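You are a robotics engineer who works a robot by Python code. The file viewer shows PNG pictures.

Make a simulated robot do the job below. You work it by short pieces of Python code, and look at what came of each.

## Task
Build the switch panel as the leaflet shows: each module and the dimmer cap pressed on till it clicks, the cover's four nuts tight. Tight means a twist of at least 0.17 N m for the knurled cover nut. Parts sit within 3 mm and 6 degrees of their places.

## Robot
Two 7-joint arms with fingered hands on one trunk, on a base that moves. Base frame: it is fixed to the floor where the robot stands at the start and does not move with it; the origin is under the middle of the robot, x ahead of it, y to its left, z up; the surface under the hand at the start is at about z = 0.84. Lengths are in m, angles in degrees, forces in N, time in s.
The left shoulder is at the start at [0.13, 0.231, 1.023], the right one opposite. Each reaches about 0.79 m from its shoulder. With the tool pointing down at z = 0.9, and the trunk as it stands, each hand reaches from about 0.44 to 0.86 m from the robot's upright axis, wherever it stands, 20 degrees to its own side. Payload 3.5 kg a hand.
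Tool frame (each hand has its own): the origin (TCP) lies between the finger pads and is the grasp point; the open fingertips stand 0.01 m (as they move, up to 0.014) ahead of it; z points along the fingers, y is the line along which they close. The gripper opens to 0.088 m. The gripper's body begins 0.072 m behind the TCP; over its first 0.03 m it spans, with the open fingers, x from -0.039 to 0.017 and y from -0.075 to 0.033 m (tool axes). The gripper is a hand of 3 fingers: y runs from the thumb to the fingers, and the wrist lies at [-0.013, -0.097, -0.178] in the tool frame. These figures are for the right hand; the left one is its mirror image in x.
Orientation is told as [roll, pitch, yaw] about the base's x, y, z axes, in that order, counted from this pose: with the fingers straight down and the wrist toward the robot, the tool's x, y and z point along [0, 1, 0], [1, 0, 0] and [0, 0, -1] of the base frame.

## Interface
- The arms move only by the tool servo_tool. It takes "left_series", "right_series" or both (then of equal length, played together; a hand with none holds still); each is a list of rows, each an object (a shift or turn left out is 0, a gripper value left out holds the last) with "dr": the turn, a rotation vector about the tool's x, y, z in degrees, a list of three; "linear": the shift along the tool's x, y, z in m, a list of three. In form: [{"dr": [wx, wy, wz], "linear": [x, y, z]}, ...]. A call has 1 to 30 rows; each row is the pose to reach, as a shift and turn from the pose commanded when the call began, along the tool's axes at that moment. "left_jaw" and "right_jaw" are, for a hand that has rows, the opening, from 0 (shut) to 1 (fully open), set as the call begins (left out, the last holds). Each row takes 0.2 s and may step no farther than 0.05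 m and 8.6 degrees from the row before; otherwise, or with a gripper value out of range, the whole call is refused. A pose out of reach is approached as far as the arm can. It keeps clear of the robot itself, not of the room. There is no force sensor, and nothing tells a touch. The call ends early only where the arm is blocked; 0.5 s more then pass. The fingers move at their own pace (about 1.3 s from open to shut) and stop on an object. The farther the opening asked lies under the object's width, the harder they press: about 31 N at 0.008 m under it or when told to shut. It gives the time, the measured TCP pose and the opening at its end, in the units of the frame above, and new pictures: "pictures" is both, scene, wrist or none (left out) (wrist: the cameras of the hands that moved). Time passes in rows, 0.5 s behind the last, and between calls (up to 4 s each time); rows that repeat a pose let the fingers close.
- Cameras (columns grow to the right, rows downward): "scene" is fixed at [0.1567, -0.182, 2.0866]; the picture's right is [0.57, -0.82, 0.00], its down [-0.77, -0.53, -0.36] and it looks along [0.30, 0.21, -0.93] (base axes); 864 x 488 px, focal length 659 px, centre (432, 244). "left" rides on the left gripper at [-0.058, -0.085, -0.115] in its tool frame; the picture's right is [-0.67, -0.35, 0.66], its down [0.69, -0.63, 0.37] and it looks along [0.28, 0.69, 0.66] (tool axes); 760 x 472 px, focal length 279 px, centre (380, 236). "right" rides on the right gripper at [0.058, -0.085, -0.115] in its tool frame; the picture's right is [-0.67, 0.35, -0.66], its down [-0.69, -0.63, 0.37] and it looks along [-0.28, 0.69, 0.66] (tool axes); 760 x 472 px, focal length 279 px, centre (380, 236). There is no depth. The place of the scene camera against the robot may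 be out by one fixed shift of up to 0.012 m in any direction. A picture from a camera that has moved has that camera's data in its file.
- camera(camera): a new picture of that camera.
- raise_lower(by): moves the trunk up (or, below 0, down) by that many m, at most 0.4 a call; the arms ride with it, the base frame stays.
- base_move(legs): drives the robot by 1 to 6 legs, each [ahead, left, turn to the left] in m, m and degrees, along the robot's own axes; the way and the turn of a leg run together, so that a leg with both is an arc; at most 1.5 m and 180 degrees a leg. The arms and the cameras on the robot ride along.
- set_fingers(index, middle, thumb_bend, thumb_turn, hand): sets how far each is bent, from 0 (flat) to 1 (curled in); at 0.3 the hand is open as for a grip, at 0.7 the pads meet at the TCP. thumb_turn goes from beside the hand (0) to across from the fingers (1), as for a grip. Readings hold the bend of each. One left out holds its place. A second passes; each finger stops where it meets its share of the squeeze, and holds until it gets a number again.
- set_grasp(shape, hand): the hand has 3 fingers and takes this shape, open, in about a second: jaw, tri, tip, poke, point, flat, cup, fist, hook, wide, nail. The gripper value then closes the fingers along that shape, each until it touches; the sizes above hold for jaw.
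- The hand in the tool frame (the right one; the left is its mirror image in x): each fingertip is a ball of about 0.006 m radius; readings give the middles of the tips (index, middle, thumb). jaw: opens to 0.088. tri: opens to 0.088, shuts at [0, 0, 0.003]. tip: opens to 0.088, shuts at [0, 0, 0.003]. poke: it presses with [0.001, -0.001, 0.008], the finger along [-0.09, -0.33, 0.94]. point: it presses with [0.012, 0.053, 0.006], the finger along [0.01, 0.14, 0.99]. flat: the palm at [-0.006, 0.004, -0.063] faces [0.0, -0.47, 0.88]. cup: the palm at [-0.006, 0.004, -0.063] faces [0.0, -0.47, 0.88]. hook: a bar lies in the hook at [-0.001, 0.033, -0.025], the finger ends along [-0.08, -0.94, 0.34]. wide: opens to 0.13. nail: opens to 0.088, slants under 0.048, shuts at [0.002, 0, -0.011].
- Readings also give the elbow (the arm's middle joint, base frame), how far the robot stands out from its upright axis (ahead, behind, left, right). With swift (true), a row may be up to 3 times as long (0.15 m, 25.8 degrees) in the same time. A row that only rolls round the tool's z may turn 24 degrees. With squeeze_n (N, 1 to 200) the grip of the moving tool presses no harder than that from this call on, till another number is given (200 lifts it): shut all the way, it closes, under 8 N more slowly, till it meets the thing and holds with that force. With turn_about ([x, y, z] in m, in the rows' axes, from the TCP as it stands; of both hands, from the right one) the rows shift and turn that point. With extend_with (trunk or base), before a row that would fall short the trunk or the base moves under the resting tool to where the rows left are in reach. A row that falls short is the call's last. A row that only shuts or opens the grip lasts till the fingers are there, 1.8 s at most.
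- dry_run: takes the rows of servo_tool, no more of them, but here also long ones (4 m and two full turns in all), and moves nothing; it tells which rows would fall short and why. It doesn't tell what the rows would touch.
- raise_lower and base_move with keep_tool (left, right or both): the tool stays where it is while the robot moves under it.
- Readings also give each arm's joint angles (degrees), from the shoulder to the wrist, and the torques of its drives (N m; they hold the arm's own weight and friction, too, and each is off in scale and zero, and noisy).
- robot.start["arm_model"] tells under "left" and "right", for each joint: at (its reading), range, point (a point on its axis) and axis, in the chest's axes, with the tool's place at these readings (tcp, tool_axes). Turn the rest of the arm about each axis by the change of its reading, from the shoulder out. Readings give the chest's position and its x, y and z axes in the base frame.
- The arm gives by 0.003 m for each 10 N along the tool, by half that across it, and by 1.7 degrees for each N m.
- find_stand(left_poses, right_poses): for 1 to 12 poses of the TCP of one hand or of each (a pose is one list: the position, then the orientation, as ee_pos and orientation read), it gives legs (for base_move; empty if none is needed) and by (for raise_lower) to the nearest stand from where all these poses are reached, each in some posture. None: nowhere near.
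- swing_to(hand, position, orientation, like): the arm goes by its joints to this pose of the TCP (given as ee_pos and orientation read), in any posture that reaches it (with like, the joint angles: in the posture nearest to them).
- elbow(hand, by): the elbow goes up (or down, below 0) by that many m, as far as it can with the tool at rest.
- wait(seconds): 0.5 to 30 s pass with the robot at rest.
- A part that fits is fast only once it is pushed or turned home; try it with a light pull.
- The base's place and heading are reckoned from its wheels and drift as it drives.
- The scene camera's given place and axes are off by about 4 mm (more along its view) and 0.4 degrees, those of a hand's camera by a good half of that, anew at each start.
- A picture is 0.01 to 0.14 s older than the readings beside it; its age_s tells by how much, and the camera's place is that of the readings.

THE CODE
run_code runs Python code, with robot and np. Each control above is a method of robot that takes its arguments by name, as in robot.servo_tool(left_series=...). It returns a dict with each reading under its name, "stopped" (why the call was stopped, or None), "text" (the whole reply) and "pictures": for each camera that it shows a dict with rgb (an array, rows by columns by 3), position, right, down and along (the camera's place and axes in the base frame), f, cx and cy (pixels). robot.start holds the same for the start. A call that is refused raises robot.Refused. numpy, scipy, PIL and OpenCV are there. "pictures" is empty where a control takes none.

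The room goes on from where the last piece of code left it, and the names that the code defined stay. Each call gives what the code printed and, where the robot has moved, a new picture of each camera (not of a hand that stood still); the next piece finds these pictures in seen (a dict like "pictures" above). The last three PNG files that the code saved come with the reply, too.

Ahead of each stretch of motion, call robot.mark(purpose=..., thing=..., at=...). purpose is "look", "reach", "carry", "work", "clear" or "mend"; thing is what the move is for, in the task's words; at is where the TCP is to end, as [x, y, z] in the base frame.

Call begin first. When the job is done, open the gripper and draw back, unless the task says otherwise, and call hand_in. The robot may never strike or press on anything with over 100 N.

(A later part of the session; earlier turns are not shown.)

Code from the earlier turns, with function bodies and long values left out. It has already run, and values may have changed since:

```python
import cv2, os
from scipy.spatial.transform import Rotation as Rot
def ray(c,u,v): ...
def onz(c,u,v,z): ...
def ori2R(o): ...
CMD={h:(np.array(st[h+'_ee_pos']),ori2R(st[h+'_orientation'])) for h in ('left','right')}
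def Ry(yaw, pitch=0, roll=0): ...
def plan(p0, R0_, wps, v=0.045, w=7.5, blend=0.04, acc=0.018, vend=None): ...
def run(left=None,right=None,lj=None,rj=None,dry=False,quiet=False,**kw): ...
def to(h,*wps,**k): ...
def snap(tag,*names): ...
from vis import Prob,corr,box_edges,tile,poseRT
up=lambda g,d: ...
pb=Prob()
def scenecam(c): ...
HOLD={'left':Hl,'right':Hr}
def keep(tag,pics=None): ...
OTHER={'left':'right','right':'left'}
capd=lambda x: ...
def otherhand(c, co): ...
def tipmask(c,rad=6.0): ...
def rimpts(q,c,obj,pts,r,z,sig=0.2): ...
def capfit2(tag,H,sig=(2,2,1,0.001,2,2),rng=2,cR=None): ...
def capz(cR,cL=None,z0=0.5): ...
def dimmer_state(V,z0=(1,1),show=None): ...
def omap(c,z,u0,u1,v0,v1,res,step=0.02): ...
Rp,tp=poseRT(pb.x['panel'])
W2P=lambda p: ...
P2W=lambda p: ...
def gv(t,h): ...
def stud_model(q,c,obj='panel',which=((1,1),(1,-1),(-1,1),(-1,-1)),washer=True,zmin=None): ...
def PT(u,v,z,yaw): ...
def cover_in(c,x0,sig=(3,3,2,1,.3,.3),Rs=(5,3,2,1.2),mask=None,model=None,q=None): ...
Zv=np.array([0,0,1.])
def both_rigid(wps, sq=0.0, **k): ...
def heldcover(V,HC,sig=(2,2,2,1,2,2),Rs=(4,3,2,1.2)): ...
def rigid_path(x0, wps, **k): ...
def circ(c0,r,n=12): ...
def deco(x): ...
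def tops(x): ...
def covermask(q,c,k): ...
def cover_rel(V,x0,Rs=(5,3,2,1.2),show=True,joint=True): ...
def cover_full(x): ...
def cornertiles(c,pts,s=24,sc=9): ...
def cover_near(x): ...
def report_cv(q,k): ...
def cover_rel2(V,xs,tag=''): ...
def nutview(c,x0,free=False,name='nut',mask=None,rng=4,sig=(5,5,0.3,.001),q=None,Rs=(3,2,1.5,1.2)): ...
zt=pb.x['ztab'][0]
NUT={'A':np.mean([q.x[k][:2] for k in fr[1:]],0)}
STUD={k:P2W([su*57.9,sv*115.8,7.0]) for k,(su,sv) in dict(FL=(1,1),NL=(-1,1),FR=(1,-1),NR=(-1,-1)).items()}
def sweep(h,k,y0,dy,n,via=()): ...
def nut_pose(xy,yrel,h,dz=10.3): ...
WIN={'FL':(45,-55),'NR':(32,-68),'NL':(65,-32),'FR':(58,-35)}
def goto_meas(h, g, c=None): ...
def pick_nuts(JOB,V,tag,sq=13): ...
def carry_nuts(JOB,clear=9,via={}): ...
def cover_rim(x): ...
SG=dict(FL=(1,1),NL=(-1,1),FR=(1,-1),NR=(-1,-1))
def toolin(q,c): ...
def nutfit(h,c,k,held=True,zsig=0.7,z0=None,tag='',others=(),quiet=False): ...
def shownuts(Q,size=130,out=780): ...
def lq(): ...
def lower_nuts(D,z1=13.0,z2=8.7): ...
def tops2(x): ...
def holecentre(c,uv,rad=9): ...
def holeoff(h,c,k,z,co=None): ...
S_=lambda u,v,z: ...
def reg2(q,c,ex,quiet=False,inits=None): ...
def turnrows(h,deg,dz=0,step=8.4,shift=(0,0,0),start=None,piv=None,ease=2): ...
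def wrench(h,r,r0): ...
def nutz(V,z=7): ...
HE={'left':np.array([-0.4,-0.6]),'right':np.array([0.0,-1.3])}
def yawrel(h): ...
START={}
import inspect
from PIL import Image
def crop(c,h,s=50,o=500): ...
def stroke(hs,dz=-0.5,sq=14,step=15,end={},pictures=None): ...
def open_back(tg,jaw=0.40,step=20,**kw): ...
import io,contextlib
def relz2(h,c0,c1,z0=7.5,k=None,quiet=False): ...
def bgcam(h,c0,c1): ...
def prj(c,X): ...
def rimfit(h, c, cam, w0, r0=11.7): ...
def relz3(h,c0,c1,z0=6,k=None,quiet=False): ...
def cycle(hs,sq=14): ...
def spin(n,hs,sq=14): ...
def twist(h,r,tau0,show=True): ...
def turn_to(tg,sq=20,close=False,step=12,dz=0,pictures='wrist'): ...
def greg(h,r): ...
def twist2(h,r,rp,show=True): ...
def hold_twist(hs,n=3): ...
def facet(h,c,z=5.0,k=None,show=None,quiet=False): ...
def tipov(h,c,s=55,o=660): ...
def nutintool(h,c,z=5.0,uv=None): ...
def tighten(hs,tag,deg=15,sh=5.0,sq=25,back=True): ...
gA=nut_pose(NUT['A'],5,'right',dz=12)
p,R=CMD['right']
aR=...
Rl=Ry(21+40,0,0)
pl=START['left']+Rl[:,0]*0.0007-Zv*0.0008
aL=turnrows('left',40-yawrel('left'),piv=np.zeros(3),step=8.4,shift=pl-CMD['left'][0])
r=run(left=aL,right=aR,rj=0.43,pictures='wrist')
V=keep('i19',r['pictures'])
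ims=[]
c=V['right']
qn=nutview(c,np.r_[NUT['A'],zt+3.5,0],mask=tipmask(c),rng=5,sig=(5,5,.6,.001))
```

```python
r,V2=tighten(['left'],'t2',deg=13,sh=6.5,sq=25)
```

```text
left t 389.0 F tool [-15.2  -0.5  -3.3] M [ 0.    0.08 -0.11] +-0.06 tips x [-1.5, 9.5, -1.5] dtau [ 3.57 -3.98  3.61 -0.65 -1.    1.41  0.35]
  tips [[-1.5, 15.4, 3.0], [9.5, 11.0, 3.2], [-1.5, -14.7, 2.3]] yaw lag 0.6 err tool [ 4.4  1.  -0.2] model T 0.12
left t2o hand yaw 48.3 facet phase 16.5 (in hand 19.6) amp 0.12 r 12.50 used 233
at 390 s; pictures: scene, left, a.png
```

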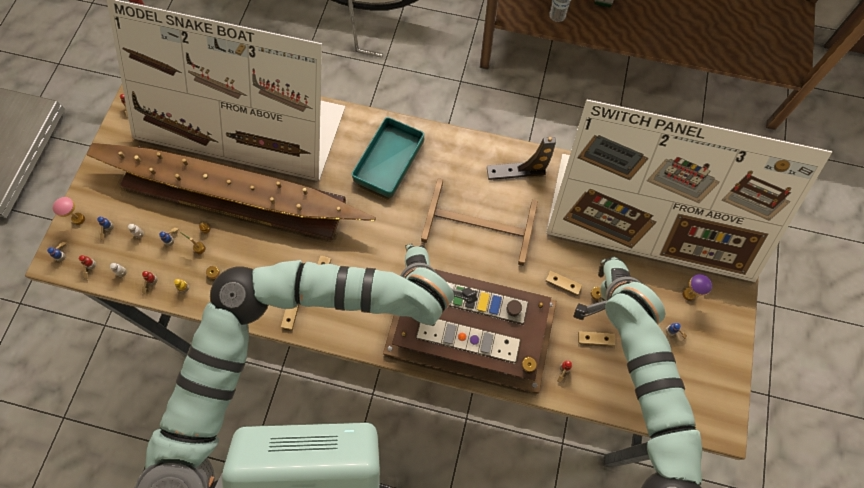

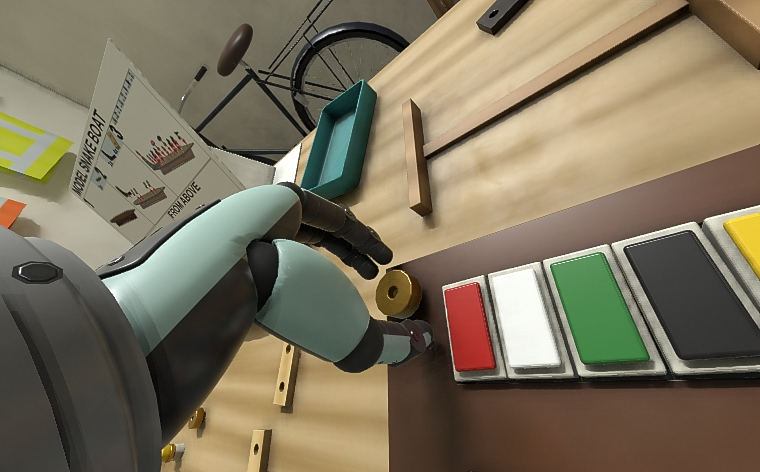

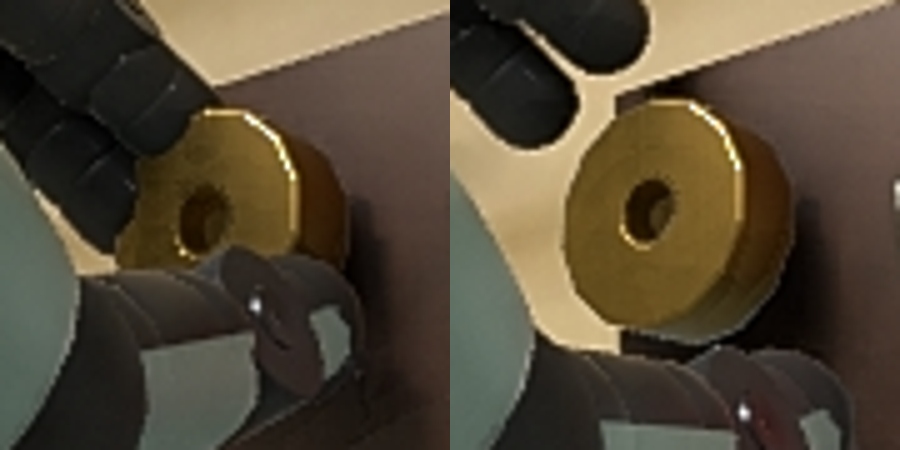

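```python
S_=snap('sc390','scene'); sc=S_['scene']
Image.fromarray(sc['rgb'][190:350,130:350]).resize((1320,960),Image.BICUBIC).save('a.png')
cs=scenecam(sc) if True else sc
for n,uv,z in [('D',(212.5,271.5),zt+13),('yellow head',(180,283),zt+45),('yellow foot',(183,289),zt),('flag base',(199.5,248),zt+8),('base2',(205,228),zt+8),('A',(597.5,293),zt+13),('plank',(290,312),zt+6)]:
    w=onz(cs,*uv,z*1e-3);print(n,(w*1e3).round(1),W2P(w))
```

```text
D [265.2 424.1 855.6] [-17.5075 517.6249 -37.9675]
yellow head [209.5 443.1 887.6] [-62.6893 555.2989  -5.9675]
yellow foot [205.8 452.8 842.6] [-62.6294 565.7564 -50.9675]
flag base [287.7 481.4 850.6] [ 24.0811 563.0186 -42.9675]
base2 [326.4 502.  850.6] [ 67.5807 568.4608 -42.9675]
A [ 664.4 -215.6  855.6] [ 125.985  -222.6368  -37.9675]
plank [290.3 249.7 848.6] [-56.4856 345.8638 -44.9675]
at 390 s; pictures: a.png
```

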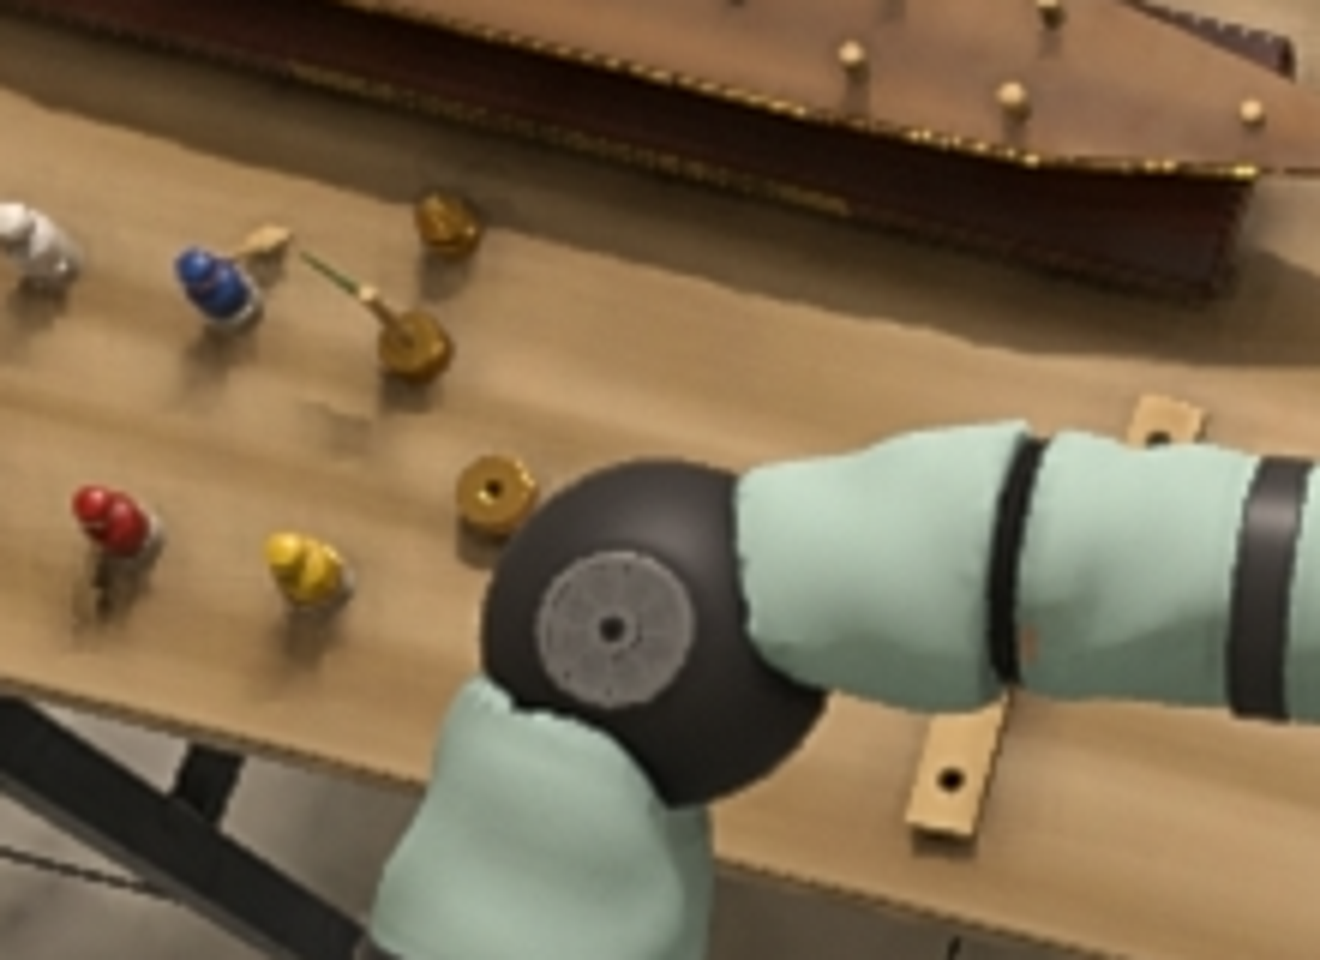

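```python
NUT['D']=np.array([264.,423.5]);NUT['A']=qn.x['nut'][:2].copy()
p,R=CMD['left']
for y in (5,88):
    gD=nut_pose(NUT['D'],y,'left',dz=12)
    aL=to('left',(np.r_[p[:2],0.955],None),(np.r_[gD[0][:2],0.955],gD[1]),up(gD,0.04),gD,v=0.045,acc=0.012,vend=0.008,blend=0.03)
    rr=run(left=aL,dry=True);print({k:v for k,v in rr.items() if k not in('text','pictures')})
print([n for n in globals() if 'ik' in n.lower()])
```

```text
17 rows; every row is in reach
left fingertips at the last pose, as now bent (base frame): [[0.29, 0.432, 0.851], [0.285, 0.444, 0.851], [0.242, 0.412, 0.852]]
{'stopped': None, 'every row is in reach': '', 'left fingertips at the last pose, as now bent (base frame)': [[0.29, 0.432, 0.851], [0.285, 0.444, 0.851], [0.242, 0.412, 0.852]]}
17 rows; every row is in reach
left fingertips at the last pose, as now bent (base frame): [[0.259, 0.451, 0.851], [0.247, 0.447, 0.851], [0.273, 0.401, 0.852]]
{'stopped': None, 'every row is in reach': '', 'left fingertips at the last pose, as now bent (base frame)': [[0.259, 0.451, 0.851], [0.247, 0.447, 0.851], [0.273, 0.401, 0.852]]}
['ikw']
at 390 s; pictures: scene
```

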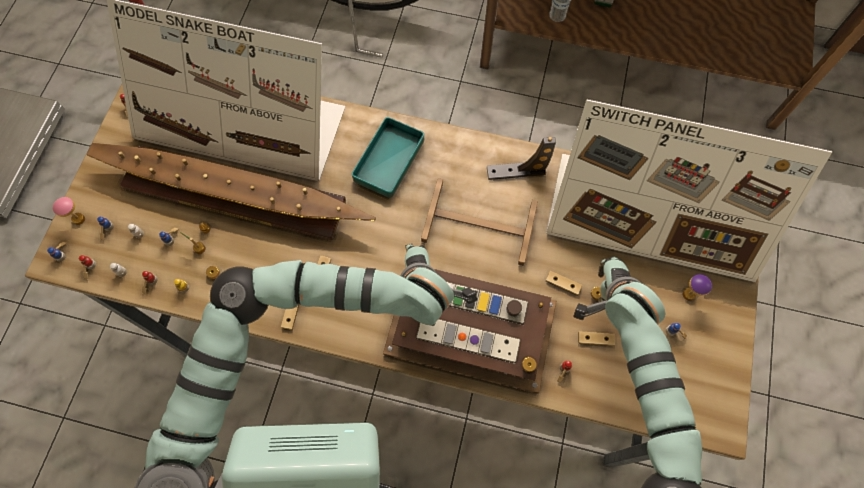

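```python
JOB={'left':('D','NL'),'right':('A','FR')};PY={'left':5,'right':5}
gD=nut_pose(NUT['D'],5,'left',dz=12)
aL=to('left',(np.r_[p[:2],0.958],None),(np.r_[gD[0][:2],0.958],gD[1]),up(gD,0.045),v=0.045,acc=0.012,vend=0.008,blend=0.03)
robot.mark(purpose='reach',thing='cover nut',at=gD[0].tolist())
r=run(left=aL,lj=0.43);V=snap('hov2','left','right');ims=[]
for h in JOB:
    c=V[h];qn=nutview(c,np.r_[NUT[JOB[h][0]],zt+3.5,0],mask=tipmask(c),rng=5,sig=(5,5,.6,.001));ims.append(qn.around(c,'nut',110,550,5));NUT[JOB[h][0]]=qn.x['nut'][:2].copy()
tile(ims).save('a.png');print(HE,pb.x['gnut'])
```

```text
left t 394.2 pos [0.265  0.424  0.8984] ori [-0.2, 0.0, 26.1] w 0.0387 err mm [ 0.5  0.8 -1.2] q [77.8, 112.9, -54.7, 124.4, 98.6, -66.1, 68.7]
left joints allow a turn about the tool's z of: [90.0, -60.0]
nut [263.48 424.6  846.28   0.  ] +- [0.18 0.27 0.52 0.  ]
   left hov2 nut n 44 med 0.23
nut [ 663.64 -217.37  846.14    0.  ] +- [0.32 0.09 0.49 0.  ]
   right hov2 nut n 46 med 0.26
{'left': array([-0.4, -0.6]), 'right': array([ 0. , -1.3])} [12.0017 10.2417  0.001   3.6553]
at 394 s; pictures: scene, left, a.png
```

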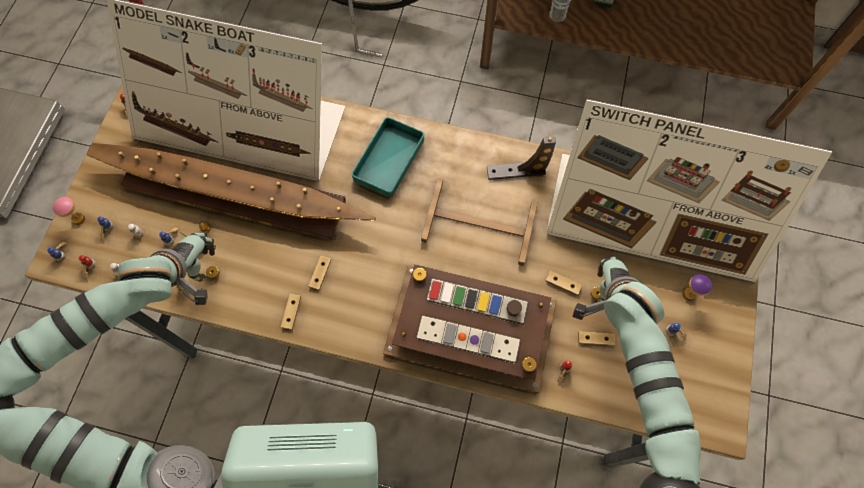

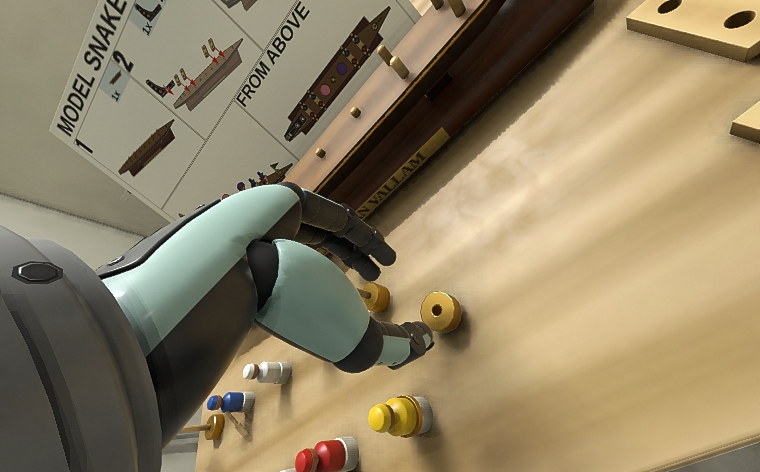

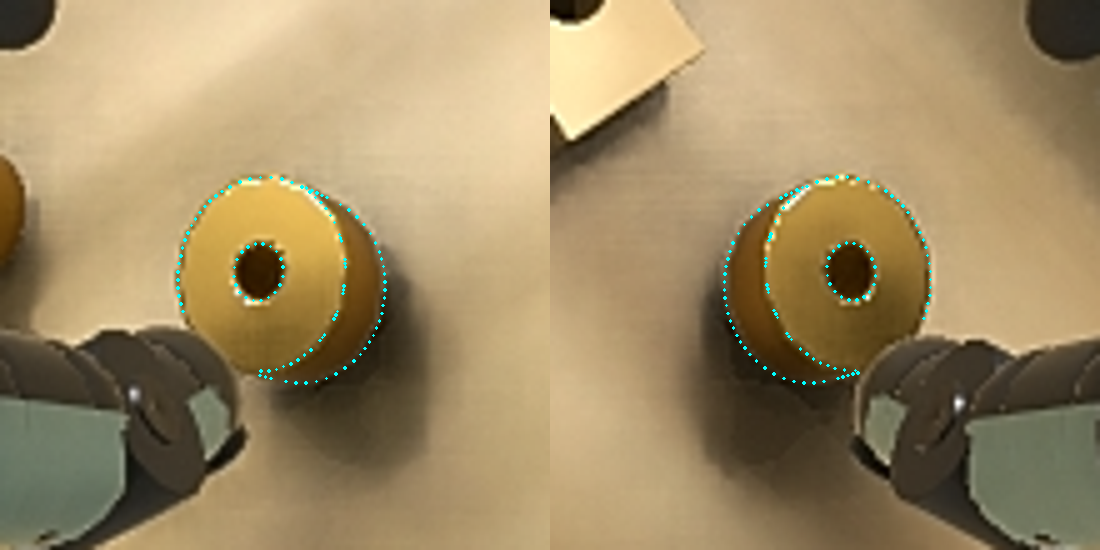

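```python
ZB=zt+4.2
def gpose(h,xy,z=12.8):
    R=Ry(21+PY[h],0,0);return np.r_[xy,zt+z]*1e-3-R[:,:2]@HE[h]*1e-3,R
a={}
for h in JOB:
    c=V[h];qn=nutview(c,np.r_[NUT[JOB[h][0]],ZB,0],mask=tipmask(c),rng=2,sig=(5,5,.3,.001));NUT[JOB[h][0]]=qn.x['nut'][:2].copy()
    g=gpose(h,NUT[JOB[h][0]],13.3);T=goto_meas(h,g,c);a[h]=to(h,up(T,0.02),T,v=0.02,acc=0.008,vend=0.005,blend=0.01)
robot.mark(purpose='reach',thing='cover nut',at=g[0].tolist())
r=run(**a);V=snap('gr2',*JOB);ims=[];DV={}
for h in JOB:
    c=V[h];qn=nutview(c,np.r_[NUT[JOB[h][0]],ZB,0],mask=tipmask(c),rng=2,sig=(3,3,.6,.001));ims.append(qn.around(c,'nut',110,550,5))
    g=gpose(h,qn.x['nut'][:2]);dv=g[0]-c['tcp'][0];dv[2]+=(qn.x['nut'][2]-ZB)*1e-3;DV[h]=dv;print(h,'to go (tool mm)',(c['tcp'][1].T@dv*1e3).round(1),'hole px',np.round(holecentre(c,(370,291) if h=='right' else (395,291)),1))
tile(ims).save('a.png')
```

```text
nut [263.31 424.31 846.85   0.  ] +- [0.12 0.16 0.29 0.  ]
   left hov2 nut n 44 med 0.23
nut [ 663.22 -217.26  846.8    -0.  ] +- [0.19 0.08 0.28 0.  ]
   right hov2 nut n 47 med 0.28
left t 395.7 pos [0.2637 0.4249 0.8556] ori [-0.1, 0.0, 26.1] w 0.0387 err mm [-0.   1.1 -1.1] q [73.0, 111.4, -57.7, 125.8, 88.7, -59.8, 71.9]
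right t 395.7 pos [ 0.6655 -0.2167  0.8567] ori [0.1, 0.2, 25.9] w 0.0387 err mm [ 0.9 -0.3 -1.2] q [111.5, 84.8, -98.0, 88.1, 103.9, -50.6, 39.5]
left joints allow a turn about the tool's z of: [100.0, -70.0]
right joints allow a turn about the tool's z of: [120.0, -80.0]
nut [262.23 423.74 846.26  -0.  ] +- [0.19 0.29 0.41 0.  ]
   left gr2 nut n 45 med 0.21
left to go (tool mm) [ 0.3 -0.7  1.4] hole px [396.2 294.8   9.4  11.4]
nut [ 664.71 -217.32  846.55   -0.  ] +- [0.34 0.08 0.4  0.  ]
   right gr2 nut n 48 med 0.28
right to go (tool mm) [ 0.  -0.   2.1] hole px [367.1 292.8   9.   11.8]
at 396 s; pictures: scene, right, left, a.png
```

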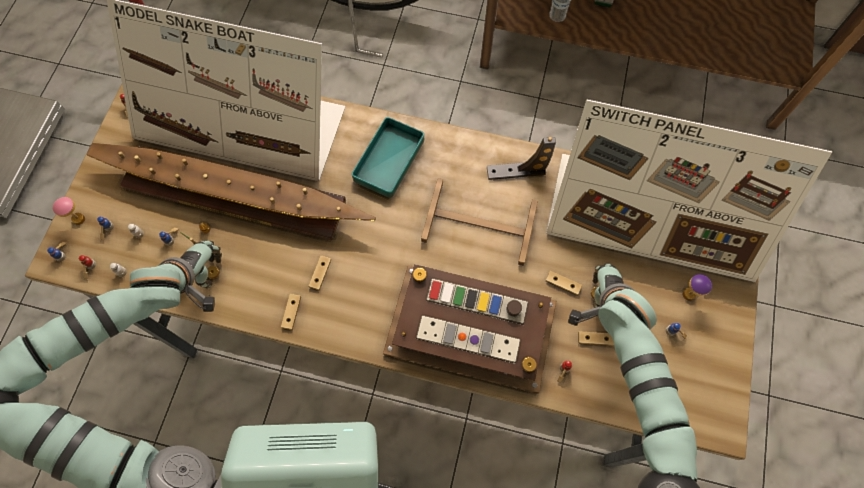

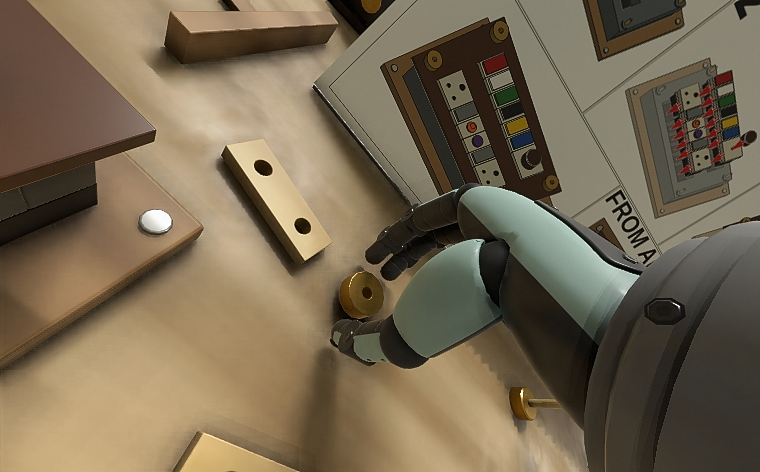

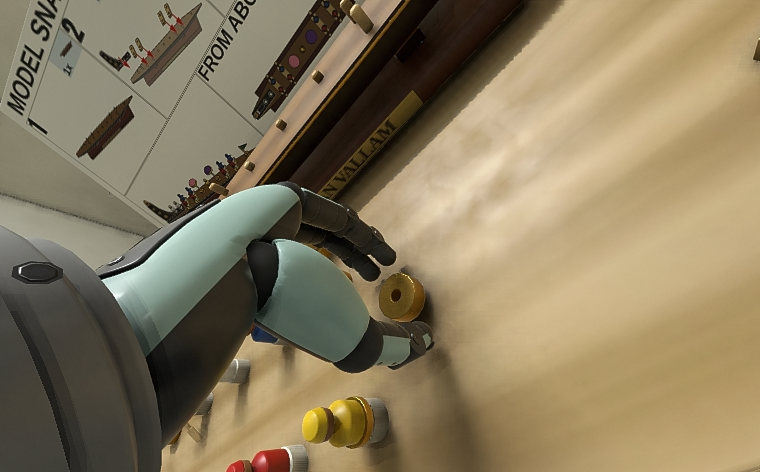

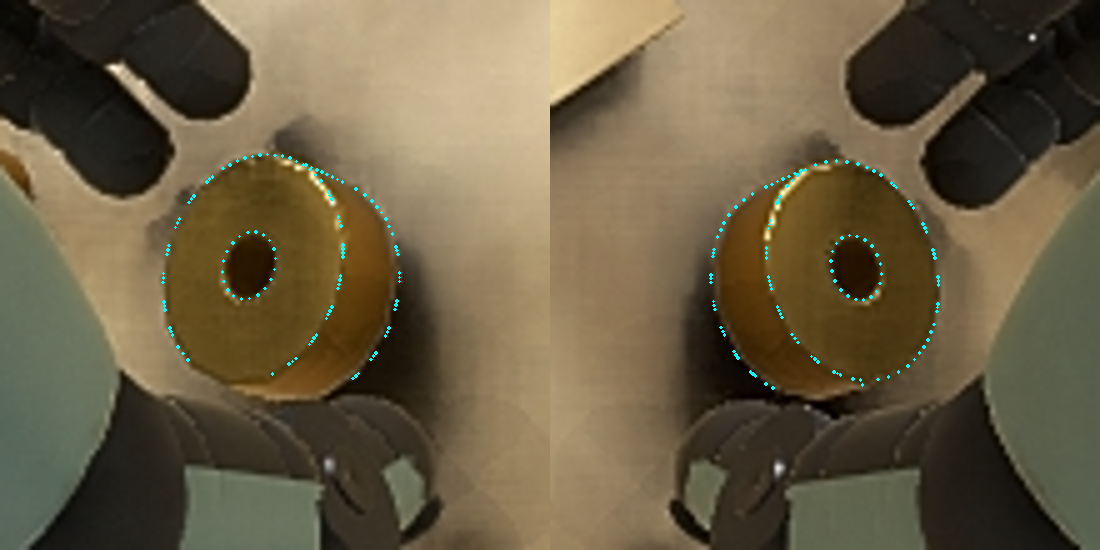

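```python
a={}
for h in JOB: a[h]=[(CMD[h][0]+DV[h],CMD[h][1])]*6;a[h[0]+'j']=0
r=run(**a,squeeze_n=13);V=snap('cl2',*JOB);ims=[]
for h in JOB:
    c=V[h];p,Rt=c['tcp'];qn=nutview(c,np.r_[(p+Rt[:,:2]@HE[h]*1e-3)[:2]*1e3,ZB,0,0,0],mask=tipmask(c),rng=3,sig=(3,3,.6,.001,1.5,1.5));ims.append(qn.around(c,'nut',110,550,5))
    R,t=poseRT(qn.x['nut']);HOLD[h]=(Rt.T@R,Rt.T@(t-p));print(h,'H',(HOLD[h][1]*1e3).round(1),'tips',(c['tips']*1e3).round(1).tolist(),'hole px',np.round(holecentre(c,(370,291) if h=='right' else (395,291)),1))
tile(ims).save('a.png')
for t in ('hovnut1','onnut1','onnut1b','onnut1c','onnut1d','onnut1e','thr1'):
    print(t,[np.round(holecentre(gv(t,h),(370,291) if h=='right' else (395,291))[:2],1).tolist() for h in JOB])
```

```text
left t 397.5 pos [0.2625 0.425  0.8552] ori [-0.2, 0.0, 26.1] w 0.0192 err mm [-0.5  1.2 -0. ] q [72.8, 111.6, -57.8, 126.0, 88.3, -59.3, 71.9]
right t 397.5 pos [ 0.6654 -0.2165  0.8548] ori [0.1, 0.2, 25.9] w 0.0173 err mm [ 0.8 -0.1 -1. ] q [111.2, 84.7, -98.1, 88.2, 103.6, -50.2, 39.6]
left joints allow a turn about the tool's z of: [100.0, -70.0]
right joints allow a turn about the tool's z of: [120.0, -80.0]
nut [262.29 424.36 846.42   0.    -0.67  -0.69] +- [0.33 0.39 0.54 0.   0.81 1.04]
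   left cl2 nut n 30 med 0.41
left H [-0.8 -0.1  8.4] tips [[-6.2, 16.0, 2.4], [9.5, 13.5, 3.1], [0.7, -14.5, 1.5]] hole px [394.5 291.5   9.2  12.5]
nut [ 662.16 -217.3   846.5    -0.     -1.37   -0.48] +- [0.52 0.18 0.56 0.   0.95 0.84]
   right cl2 nut n 29 med 0.4
right H [ 0.2 -3.   8.1] tips [[5.8, 14.0, 3.0], [-9.2, 12.9, 3.1], [-0.2, -17.0, 1.9]] hole px [368.4 293.5   8.9  12. ]
hovnut1 [[395.7, 290.8], [371.0, 293.1]]
onnut1 [[395.6, 290.4], [372.8, 293.2]]
onnut1b [[395.0, 289.8], [372.6, 292.9]]
onnut1c [[393.2, 289.7], [372.7, 293.0]]
onnut1d [[393.7, 289.8], [372.7, 293.1]]
onnut1e [[393.7, 289.8], [372.2, 294.0]]
thr1 [[394.0, 289.8], [373.0, 293.5]]
at 398 s; pictures: scene, right, left, a.png
```

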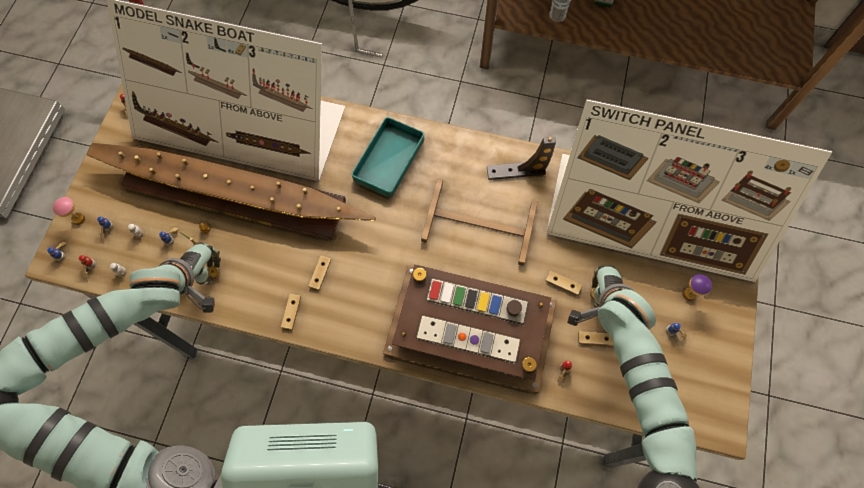

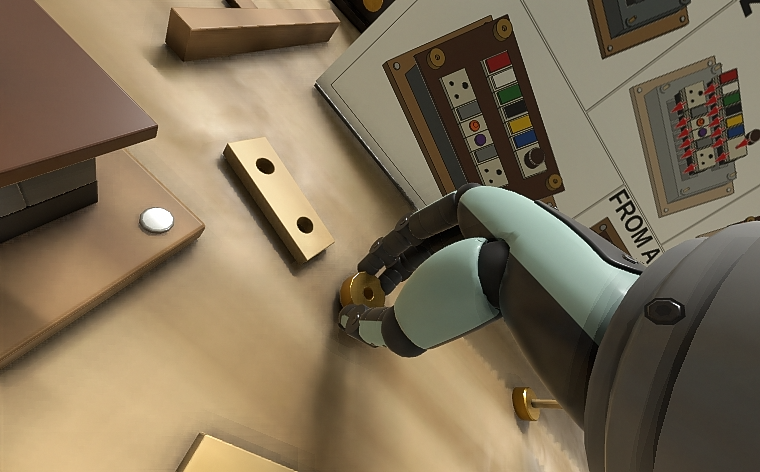

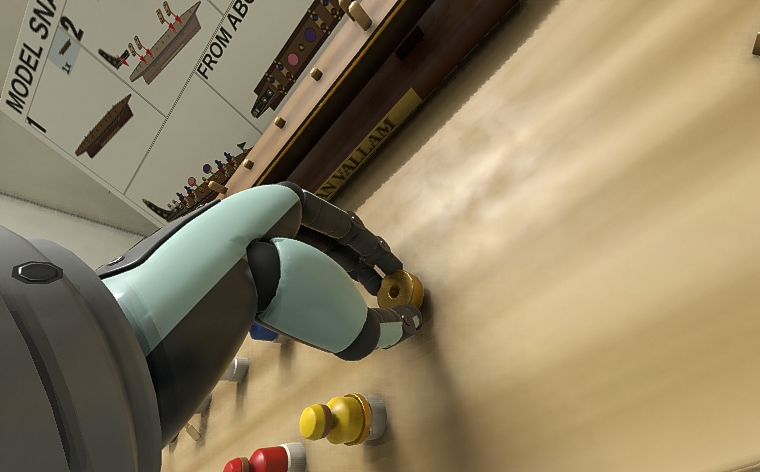

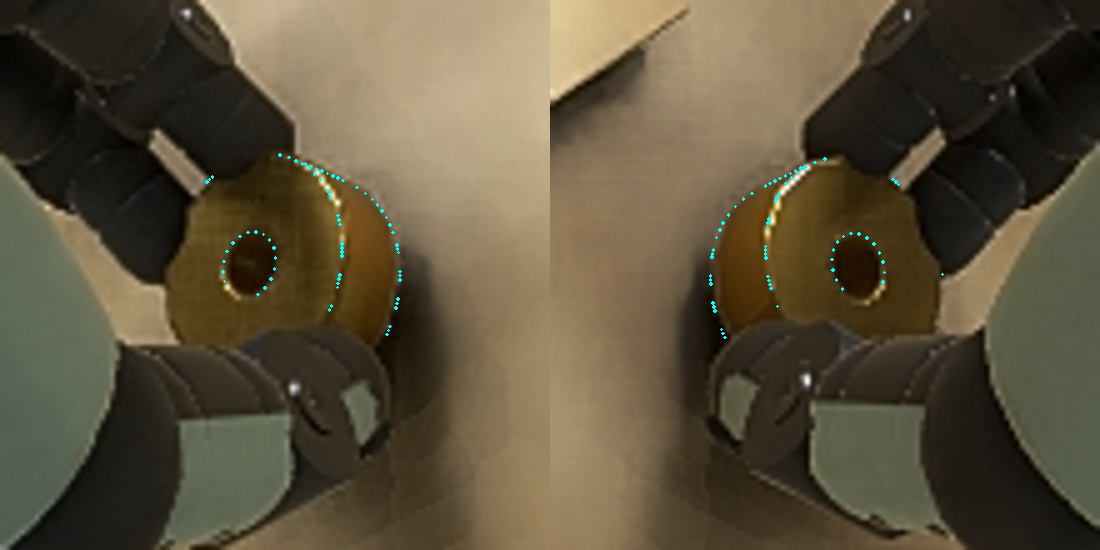

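```python
r=carry_nuts(JOB,clear=9.5)
V=snap('hovnut2',*JOB)
```

```text
18 rows; every row is in reach
left fingertips at the last pose, as now bent (base frame): [[0.377, 0.051, 0.927], [0.363, 0.05, 0.927], [0.37, 0.02, 0.928]]
right fingertips at the last pose, as now bent (base frame): [[0.561, -0.124, 0.926], [0.575, -0.128, 0.925], [0.56, -0.156, 0.927]]
left t 402.1 pos [0.3702 0.0348 0.9298] ori [0.2, 0.0, 86.1] w 0.0179 err mm [-0.5  0.2 -0.4] q [161.7, 16.9, -121.2, 89.4, 160.0, -102.1, 172.9]
right t 402.1 pos [ 0.5639 -0.1391  0.929 ] ori [0.1, -0.1, 78.9] w 0.0174 err mm [ 0.9 -0.3 -0.9] q [111.0, 84.8, -83.4, 92.8, 142.6, -68.0, -13.1]
left joints allow a turn about the tool's z of: [210.0, 0.0]
right joints allow a turn about the tool's z of: [160.0, -40.0]
at 402 s; pictures: scene, right, left
```

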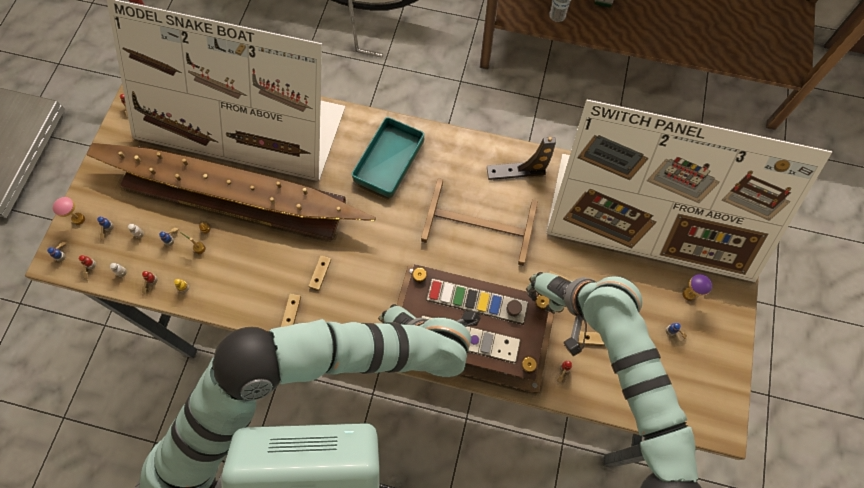

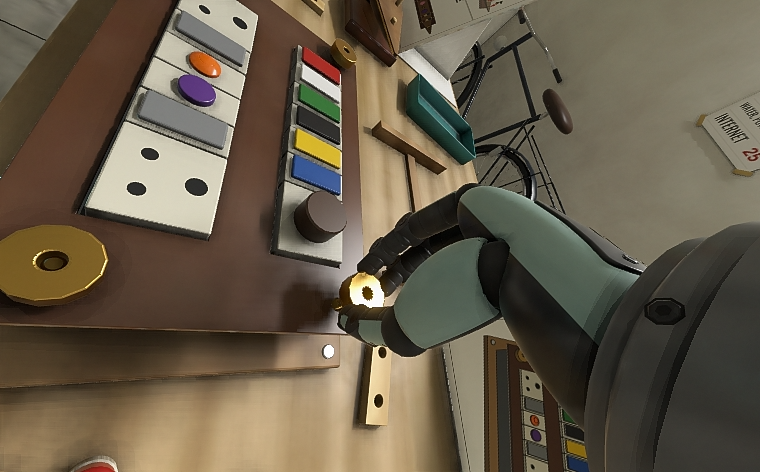

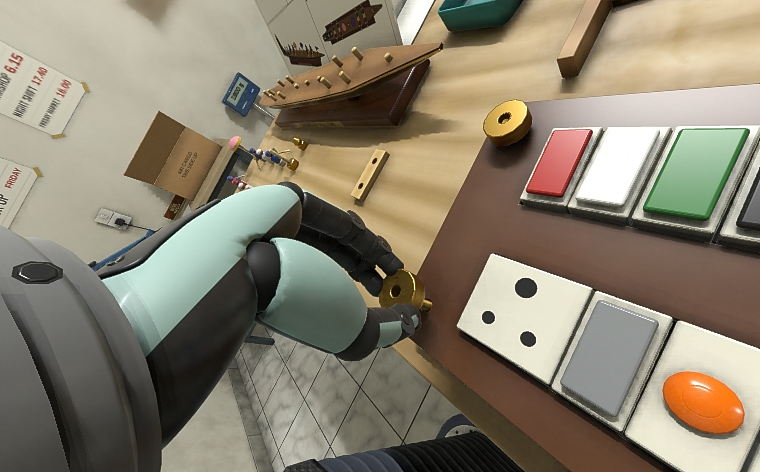

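```python
def regtool(h,c,co=None):
    q=lq();ex=np.zeros((472,760),np.uint8);cv2.circle(ex,(365 if h=='right' else 400,295),34,1,-1);ex=ex>0
    for k_ in DONE:
        u,v=prj(c,STUD[k_]+[0,0,0.009]);d_=(STUD[k_]-c['position'])@c['along']
        if d_>0.02: e2=np.zeros((472,760),np.uint8);cv2.circle(e2,(int(u),int(v)),int(0.022/d_*c['f']),1,-1);ex|=e2>0
    if co is not None: ex|=otherhand(c,co)
    its=reg2(q,c,ex,True);return q,q.cam(c),toolin(q,c),its
def circ(T_):
    A=np.c_[2*T_[:,:2],np.ones(3)];s=np.linalg.solve(A,(T_[:,:2]**2).sum(1));return s[:2],np.sqrt(s[2]+s[0]**2+s[1]**2)
DONE=[]
for h,k in (('left','FL'),('right','NR')):
    for t in ('thr1','turn1','s2','e16'):
        if (h,t)==('left','e16'): continue
        c=gv(t,h);q,cc,(p2,R2),_=regtool(h,c,gv(t,OTHER[h]));u,v=holecentre(c,(370,291) if h=='right' else (395,291))[:2]
        o,d=ray(cc,u,v);s=((STUD[k]-o)[:2]@d[:2])/(d[:2]@d[:2]);w=o+s*d;At=R2.T@(w-p2)*1e3;C_,r_=circ(c['tips']*1e3)
        print(h,t,'px %.1f %.1f'%(u,v),'top centre in tool',At.round(1),'tips circle',C_.round(1),'r %.1f'%r_,'diff',(At[:2]-C_).round(1),'z %.1f'%((w[2]-STUD[k][2])*1e3-9.6))
DONE=['FL','NR'];RG={}
for h in JOB:
    k=JOB[h][1];c=V[h];q,cc,(p2,R2),its=regtool(h,c,V[OTHER[h]]);u,v=holecentre(c,(370,291) if h=='right' else (395,291))[:2];RG[h]=(q,cc,p2,R2,its)
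    print(h,'px %.1f %.1f'%(u,v),'tips circle',[np.round(circ(x['tips']*1e3)[0],1) for x in (gv('cl2',h),c)],'TCP vs stud',(Rp.T@(p2-STUD[k])*1e3).round(1))
    for zt_ in (-0.5,-1.5,-2.5):
        w=onz(cc,u,v,p2[2]-zt_*1e-3);print('   top at tool z',zt_,'in tool',(R2.T@(w-p2)*1e3).round(1),'vs stud',(Rp.T@(w-STUD[k])*1e3).round(1))
```

```text
Traceback (most recent call last):
  File "code202", line 7, in regtool
    its=reg2(q,c,ex,True);return q,q.cam(c),toolin(q,c),its
  File "code155", line 6, in reg2
    q.add(c,'panel',lambda x:(deco(x)[0]+[e for i,e in enumerate(tops2(x)[0][72:]) if i%4<2],tops2(x)[1],None),mask=m);q.add(c,'cv',cover_rim,mask=m,w=1.0);q.fit([kv],(6,4,2.5));q.items=[]
                                                                                                                                                            ~~~~~^^^^^^^^^^^^^^^^
  File "code155", line 6, in <lambda>
    q.add(c,'panel',lambda x:(deco(x)[0]+[e for i,e in enumerate(tops2(x)[0][72:]) if i%4<2],tops2(x)[1],None),mask=m);q.add(c,'cv',cover_rim,mask=m,w=1.0);q.fit([kv],(6,4,2.5));q.items=[]
                              ~~~~^^^
  File "code131", line 6, in deco
    p=pocket(-1,j,x);E+=circ(p+[a,0,z],r1)+circ(p+[b,c_,z],r2)+circ(p+[b,-c_,z],r2)
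                        ~~~~^^^^^^^^^^^^^^
TypeError: circ() takes 1 positional argument but 2 were given
at 402 s; pictures: none, as the robot has not moved
```

```python
tipcirc=circ
def circ(c0,r,n=12):
    A=np.linspace(0,2*np.pi,n+1);k=1/(0.5+0.5*np.cos(np.pi/n));P=np.array(c0,float)+np.stack([r*k*np.cos(A),r*k*np.sin(A),0*A],1);return [(P[i],P[i+1]) for i in range(n)]
DONE=[]
for h,k in (('left','FL'),('right','NR')):
    for t in ('thr1','turn1','s2','e16'):
        if (h,t)==('left','e16'): continue
        c=gv(t,h);q,cc,(p2,R2),_=regtool(h,c,gv(t,OTHER[h]));u,v=holecentre(c,(370,291) if h=='right' else (395,291))[:2]
        o,d=ray(cc,u,v);s=((STUD[k]-o)[:2]@d[:2])/(d[:2]@d[:2]);w=o+s*d;At=R2.T@(w-p2)*1e3;C_,r_=tipcirc(c['tips']*1e3)
        print(h,t,'px %.1f %.1f'%(u,v),'top centre in tool',At.round(1),'tips circle',C_.round(1),'r %.1f'%r_,'diff',(At[:2]-C_).round(1),'z %.1f'%((w[2]-STUD[k][2])*1e3-9.6))
DONE=['FL','NR'];RG={}
for h in JOB:
    k=JOB[h][1];c=V[h];q,cc,(p2,R2),its=regtool(h,c,V[OTHER[h]]);u,v=holecentre(c,(370,291) if h=='right' else (395,291))[:2];RG[h]=(q,cc,p2,R2,its)
    print(h,'px %.1f %.1f'%(u,v),'tips circle',[np.round(tipcirc(x['tips']*1e3)[0],1) for x in (gv('cl2',h),c)],'TCP vs stud',(Rp.T@(p2-STUD[k])*1e3).round(1))
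    for zt_ in (-0.5,-1.5,-2.5):
        w=onz(cc,u,v,p2[2]-zt_*1e-3);print('   top at tool z',zt_,'in tool',(R2.T@(w-p2)*1e3).round(1),'vs stud',(Rp.T@(w-STUD[k])*1e3).round(1))
```

```text
left thr1 px 394.0 289.8 top centre in tool [-2.8 -1.4 -4.7] tips circle [-1.8  0.2] r 15.1 diff [-1.1 -1.6] z 9.3
left turn1 px 393.3 290.8 top centre in tool [-1.9 -1.  -4. ] tips circle [-1.2  0. ] r 14.8 diff [-0.7 -1.1] z 9.1
left s2 px 395.7 293.4 top centre in tool [-0.6 -0.7 -0.5] tips circle [1.5 0.3] r 15.4 diff [-2.1 -1. ] z 9.0
right thr1 px 373.0 293.5 top centre in tool [-1.8 -1.5 -2.5] tips circle [-2.7 -0.7] r 15.2 diff [ 0.9 -0.8] z 8.8
right turn1 px 374.0 293.2 top centre in tool [-1.5 -1.9 -3.9] tips circle [-3.4 -0.4] r 15.2 diff [ 1.9 -1.6] z 8.2
right s2 px 370.2 292.9 top centre in tool [-0.5 -1.8 -1.7] tips circle [-2.  -0.6] r 15.3 diff [ 1.5 -1.2] z 8.1
right e16 px 370.2 291.0 top centre in tool [ 0.4 -1.5 -2.5] tips circle [ 0.2 -0.1] r 24.8 diff [ 0.2 -1.4] z 4.9
left px 396.1 290.9 tips circle [array([-0.5,  1.3]), array([0.2, 1.1])] TCP vs stud [ 0.2  1.3 29. ]
   top at tool z -0.5 in tool [-1.5  0.3 -0.5] vs stud [ 1.7  0.9 29.5]
   top at tool z -1.5 in tool [-2.  -0.5 -1.5] vs stud [ 1.9  0.  30.5]
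   top at tool z -2.5 in tool [-2.5 -1.2 -2.5] vs stud [ 2.  -0.8 31.5]
right px 367.5 293.2 tips circle [array([-0.7, -0.8]), array([-0.6, -0.8])] TCP vs stud [ 1.7  2.  27.8]
   top at tool z -0.5 in tool [ 0.2 -2.3 -0.5] vs stud [ 0.3  0.2 28.3]
   top at tool z -1.5 in tool [ 0.8 -3.  -1.5] vs stud [-0.6 -0.1 29.3]
   top at tool z -2.5 in tool [ 1.3 -3.7 -2.5] vs stud [-1.4 -0.4 30.3]
at 402 s; pictures: none, as the robot has not moved
```

```python
WIN['NL']=(61,-32);TZ={'left':-1.2,'right':-1.1}
def nutoff(V,show=True):
    D={};ims=[]
    for h in V:
        if h not in JOB: continue
        k=JOB[h][1];c=V[h];q,cc,(p2,R2),its=regtool(h,c,V.get(OTHER[h]));u,v=holecentre(c,(368,292) if h=='right' else (396,291))[:2]
        w=onz(cc,u,v,p2[2]-TZ[h]*1e-3);D[h]=Rp.T@(w-STUD[k])*1e3;o,d=ray(cc,u,v);s=((STUD[k]-o)[:2]@d[:2])/(d[:2]@d[:2]);w2=Rp.T@(o+s*d-STUD[k])*1e3
        print(h,'px %.1f %.1f'%(u,v),'top vs stud',D[h].round(2),'| on axis',w2.round(2),'| TCP',(Rp.T@(p2-STUD[k])*1e3).round(1),'tips circle',tipcirc(c['tips']*1e3)[0].round(1),'in tool',(R2.T@(w-p2)*1e3).round(1))
        q.items=its;q.add(c,'panel',stud_model(q,c,which=(SG[k],),washer=False,zmin=7.2));ims.append((q,c))
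    if show: shownuts(ims)
    return D
a={}
for h,d in (('left',np.array([1.85,0.3,30.2])),('right',np.array([-0.25,0,28.9]))):
    p,R=CMD[h];p1=p+Rp@(np.array([0,0,27.4])-d)*1e-3;R1=Ry(21+WIN[JOB[h][1]][0],0,0);a[h]=plan(p,R,[(p1,R1)],acc=0.004,vend=0.002,v=0.004,w=2)
r=run(**a);V=snap('on2a',*JOB);D=nutoff(V);R_free=r
```

```text
left t 403.2 pos [0.3705 0.0337 0.9278] ori [0.2, 0.4, 82.3] w 0.0179 err mm [1.4 0.1 0.4] q [161.5, 18.2, -119.9, 92.0, 156.3, -100.0, 171.1]
right t 403.2 pos [ 0.5632 -0.1405  0.9261] ori [0.1, -0.1, 78.9] w 0.0174 err mm [-0.  -1.7 -2.3] q [110.7, 84.9, -83.4, 92.9, 142.5, -67.8, -13.3]
left joints allow a turn about the tool's z of: [200.0, 0.0]
right joints allow a turn about the tool's z of: [160.0, -40.0]
left px 396.6 290.7 top vs stud [-0.28 -0.45 28.48] | on axis [-0.33 -0.03 27.99] | TCP [-2.   0.9 27.3] tips circle [0.1 0.4] in tool [-2.2 -0.4 -1.2]
right px 367.5 293.3 top vs stud [-0.17 -0.41 26.87] | on axis [ 0.12 -0.29 26.52] | TCP [ 1.8  1.6 25.8] tips circle [-0.6 -0.8] in tool [ 0.5 -2.8 -1.1]
at 403 s; pictures: scene, left, a.png
```

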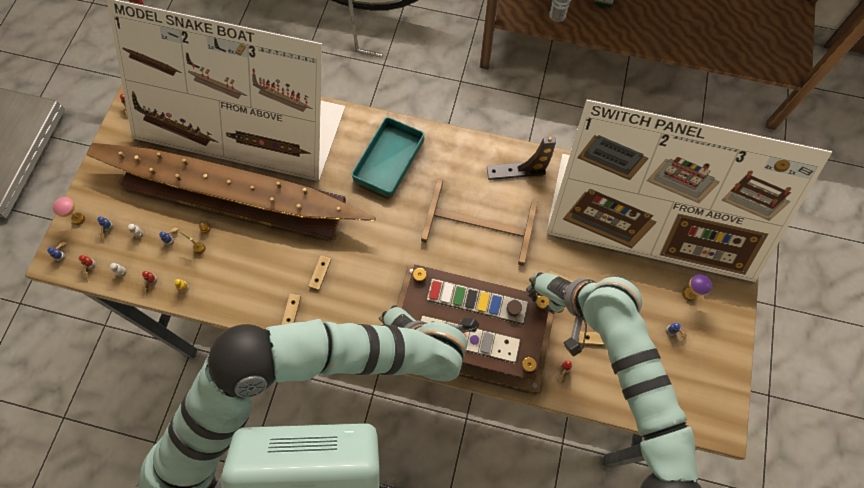

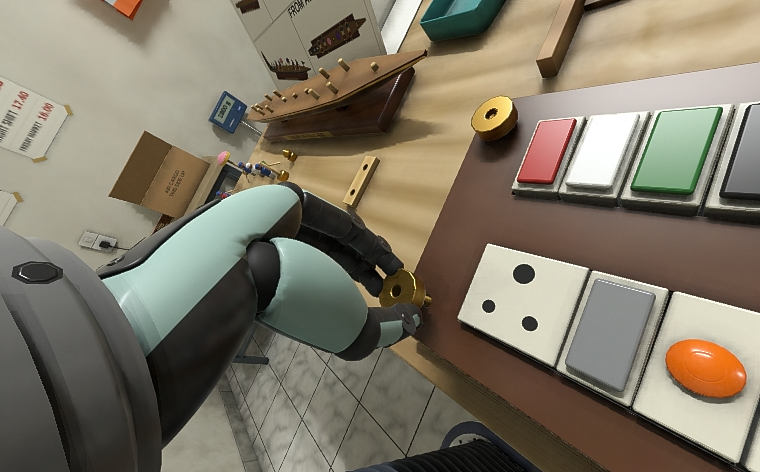

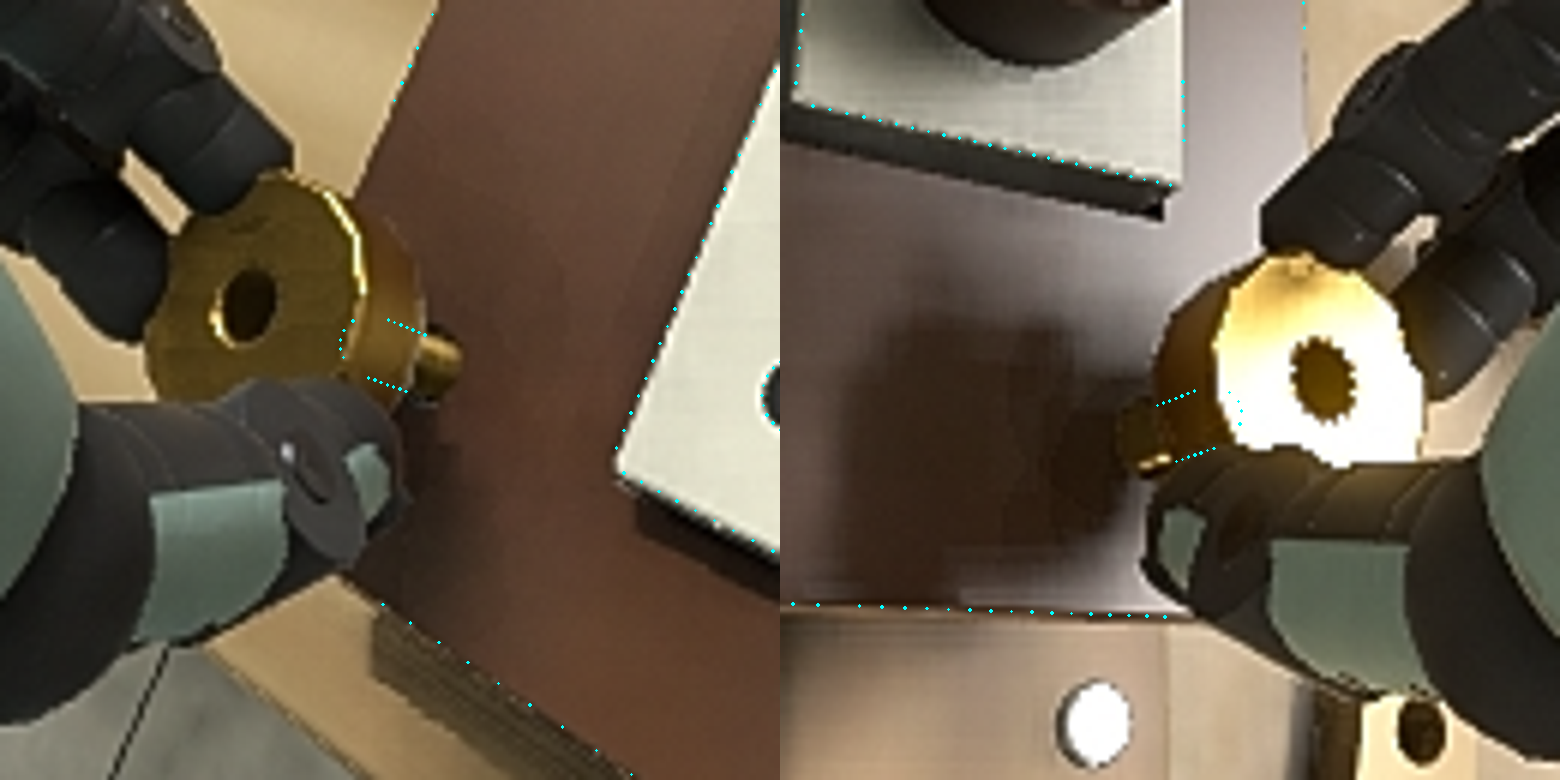

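```python
D['left'][1]-=0.15
a={}
for h in D:
    p,R=CMD[h];p1=p-Rp@np.r_[D[h][:2],0]*1e-3;dz=D[h][2]-23.2
    a[h]=[(p1-Zv*dz*1e-3*s,R) for s in (0.0,0.2,0.45,0.72,1.0)]
r=run(**a);V=snap('on2b',*JOB);D=nutoff(V)
for h in JOB: twist2(h,r,r)
```

```text
left t 404.5 pos [0.3696 0.034  0.9227] ori [0.2, 0.4, 82.3] w 0.0179 err mm [ 0.5 -0.3  0.5] q [161.1, 18.0, -120.0, 92.4, 155.6, -99.3, 171.4]
right t 404.5 pos [ 0.563  -0.1387  0.9233] ori [0.1, -0.1, 78.9] w 0.0177 err mm [-0.2 -0.4 -1.4] q [110.3, 84.7, -83.4, 93.0, 142.2, -67.3, -13.4]
left joints allow a turn about the tool's z of: [210.0, 0.0]
right joints allow a turn about the tool's z of: [160.0, -40.0]
left px 396.7 290.7 top vs stud [-0.    0.25 22.92] | on axis [ 0.02  0.   23.2 ] | TCP [-1.7  1.7 21.7] tips circle [-0.6  0.3] in tool [-2.2 -0.4 -1.2]
right px 367.9 294.0 top vs stud [ 0.53 -0.33 23.99] | on axis [ 0.18 -0.47 24.41] | TCP [ 2.2  2.1 22.9] tips circle [-0.7 -1.4] in tool [ 0.1 -2.9 -1.1]
left t 404.5 F tool [-0.5  1.7  2.2] M [-0.03  0.07  0.02] +-0.05 tips x [-6.7, 9.4, -0.3] dtau [-1.07 -0.22 -1.14  0.14  0.01 -0.04 -0.01]
right t 404.5 F tool [ 0.3  0.  -0. ] M [-0.   -0.03 -0.03] +-0.05 tips x [5.3, -9.3, -0.2] dtau [-0.02  0.18  0.1   0.21 -0.    0.03  0.02]
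at 405 s; pictures: scene, left, a.png
```

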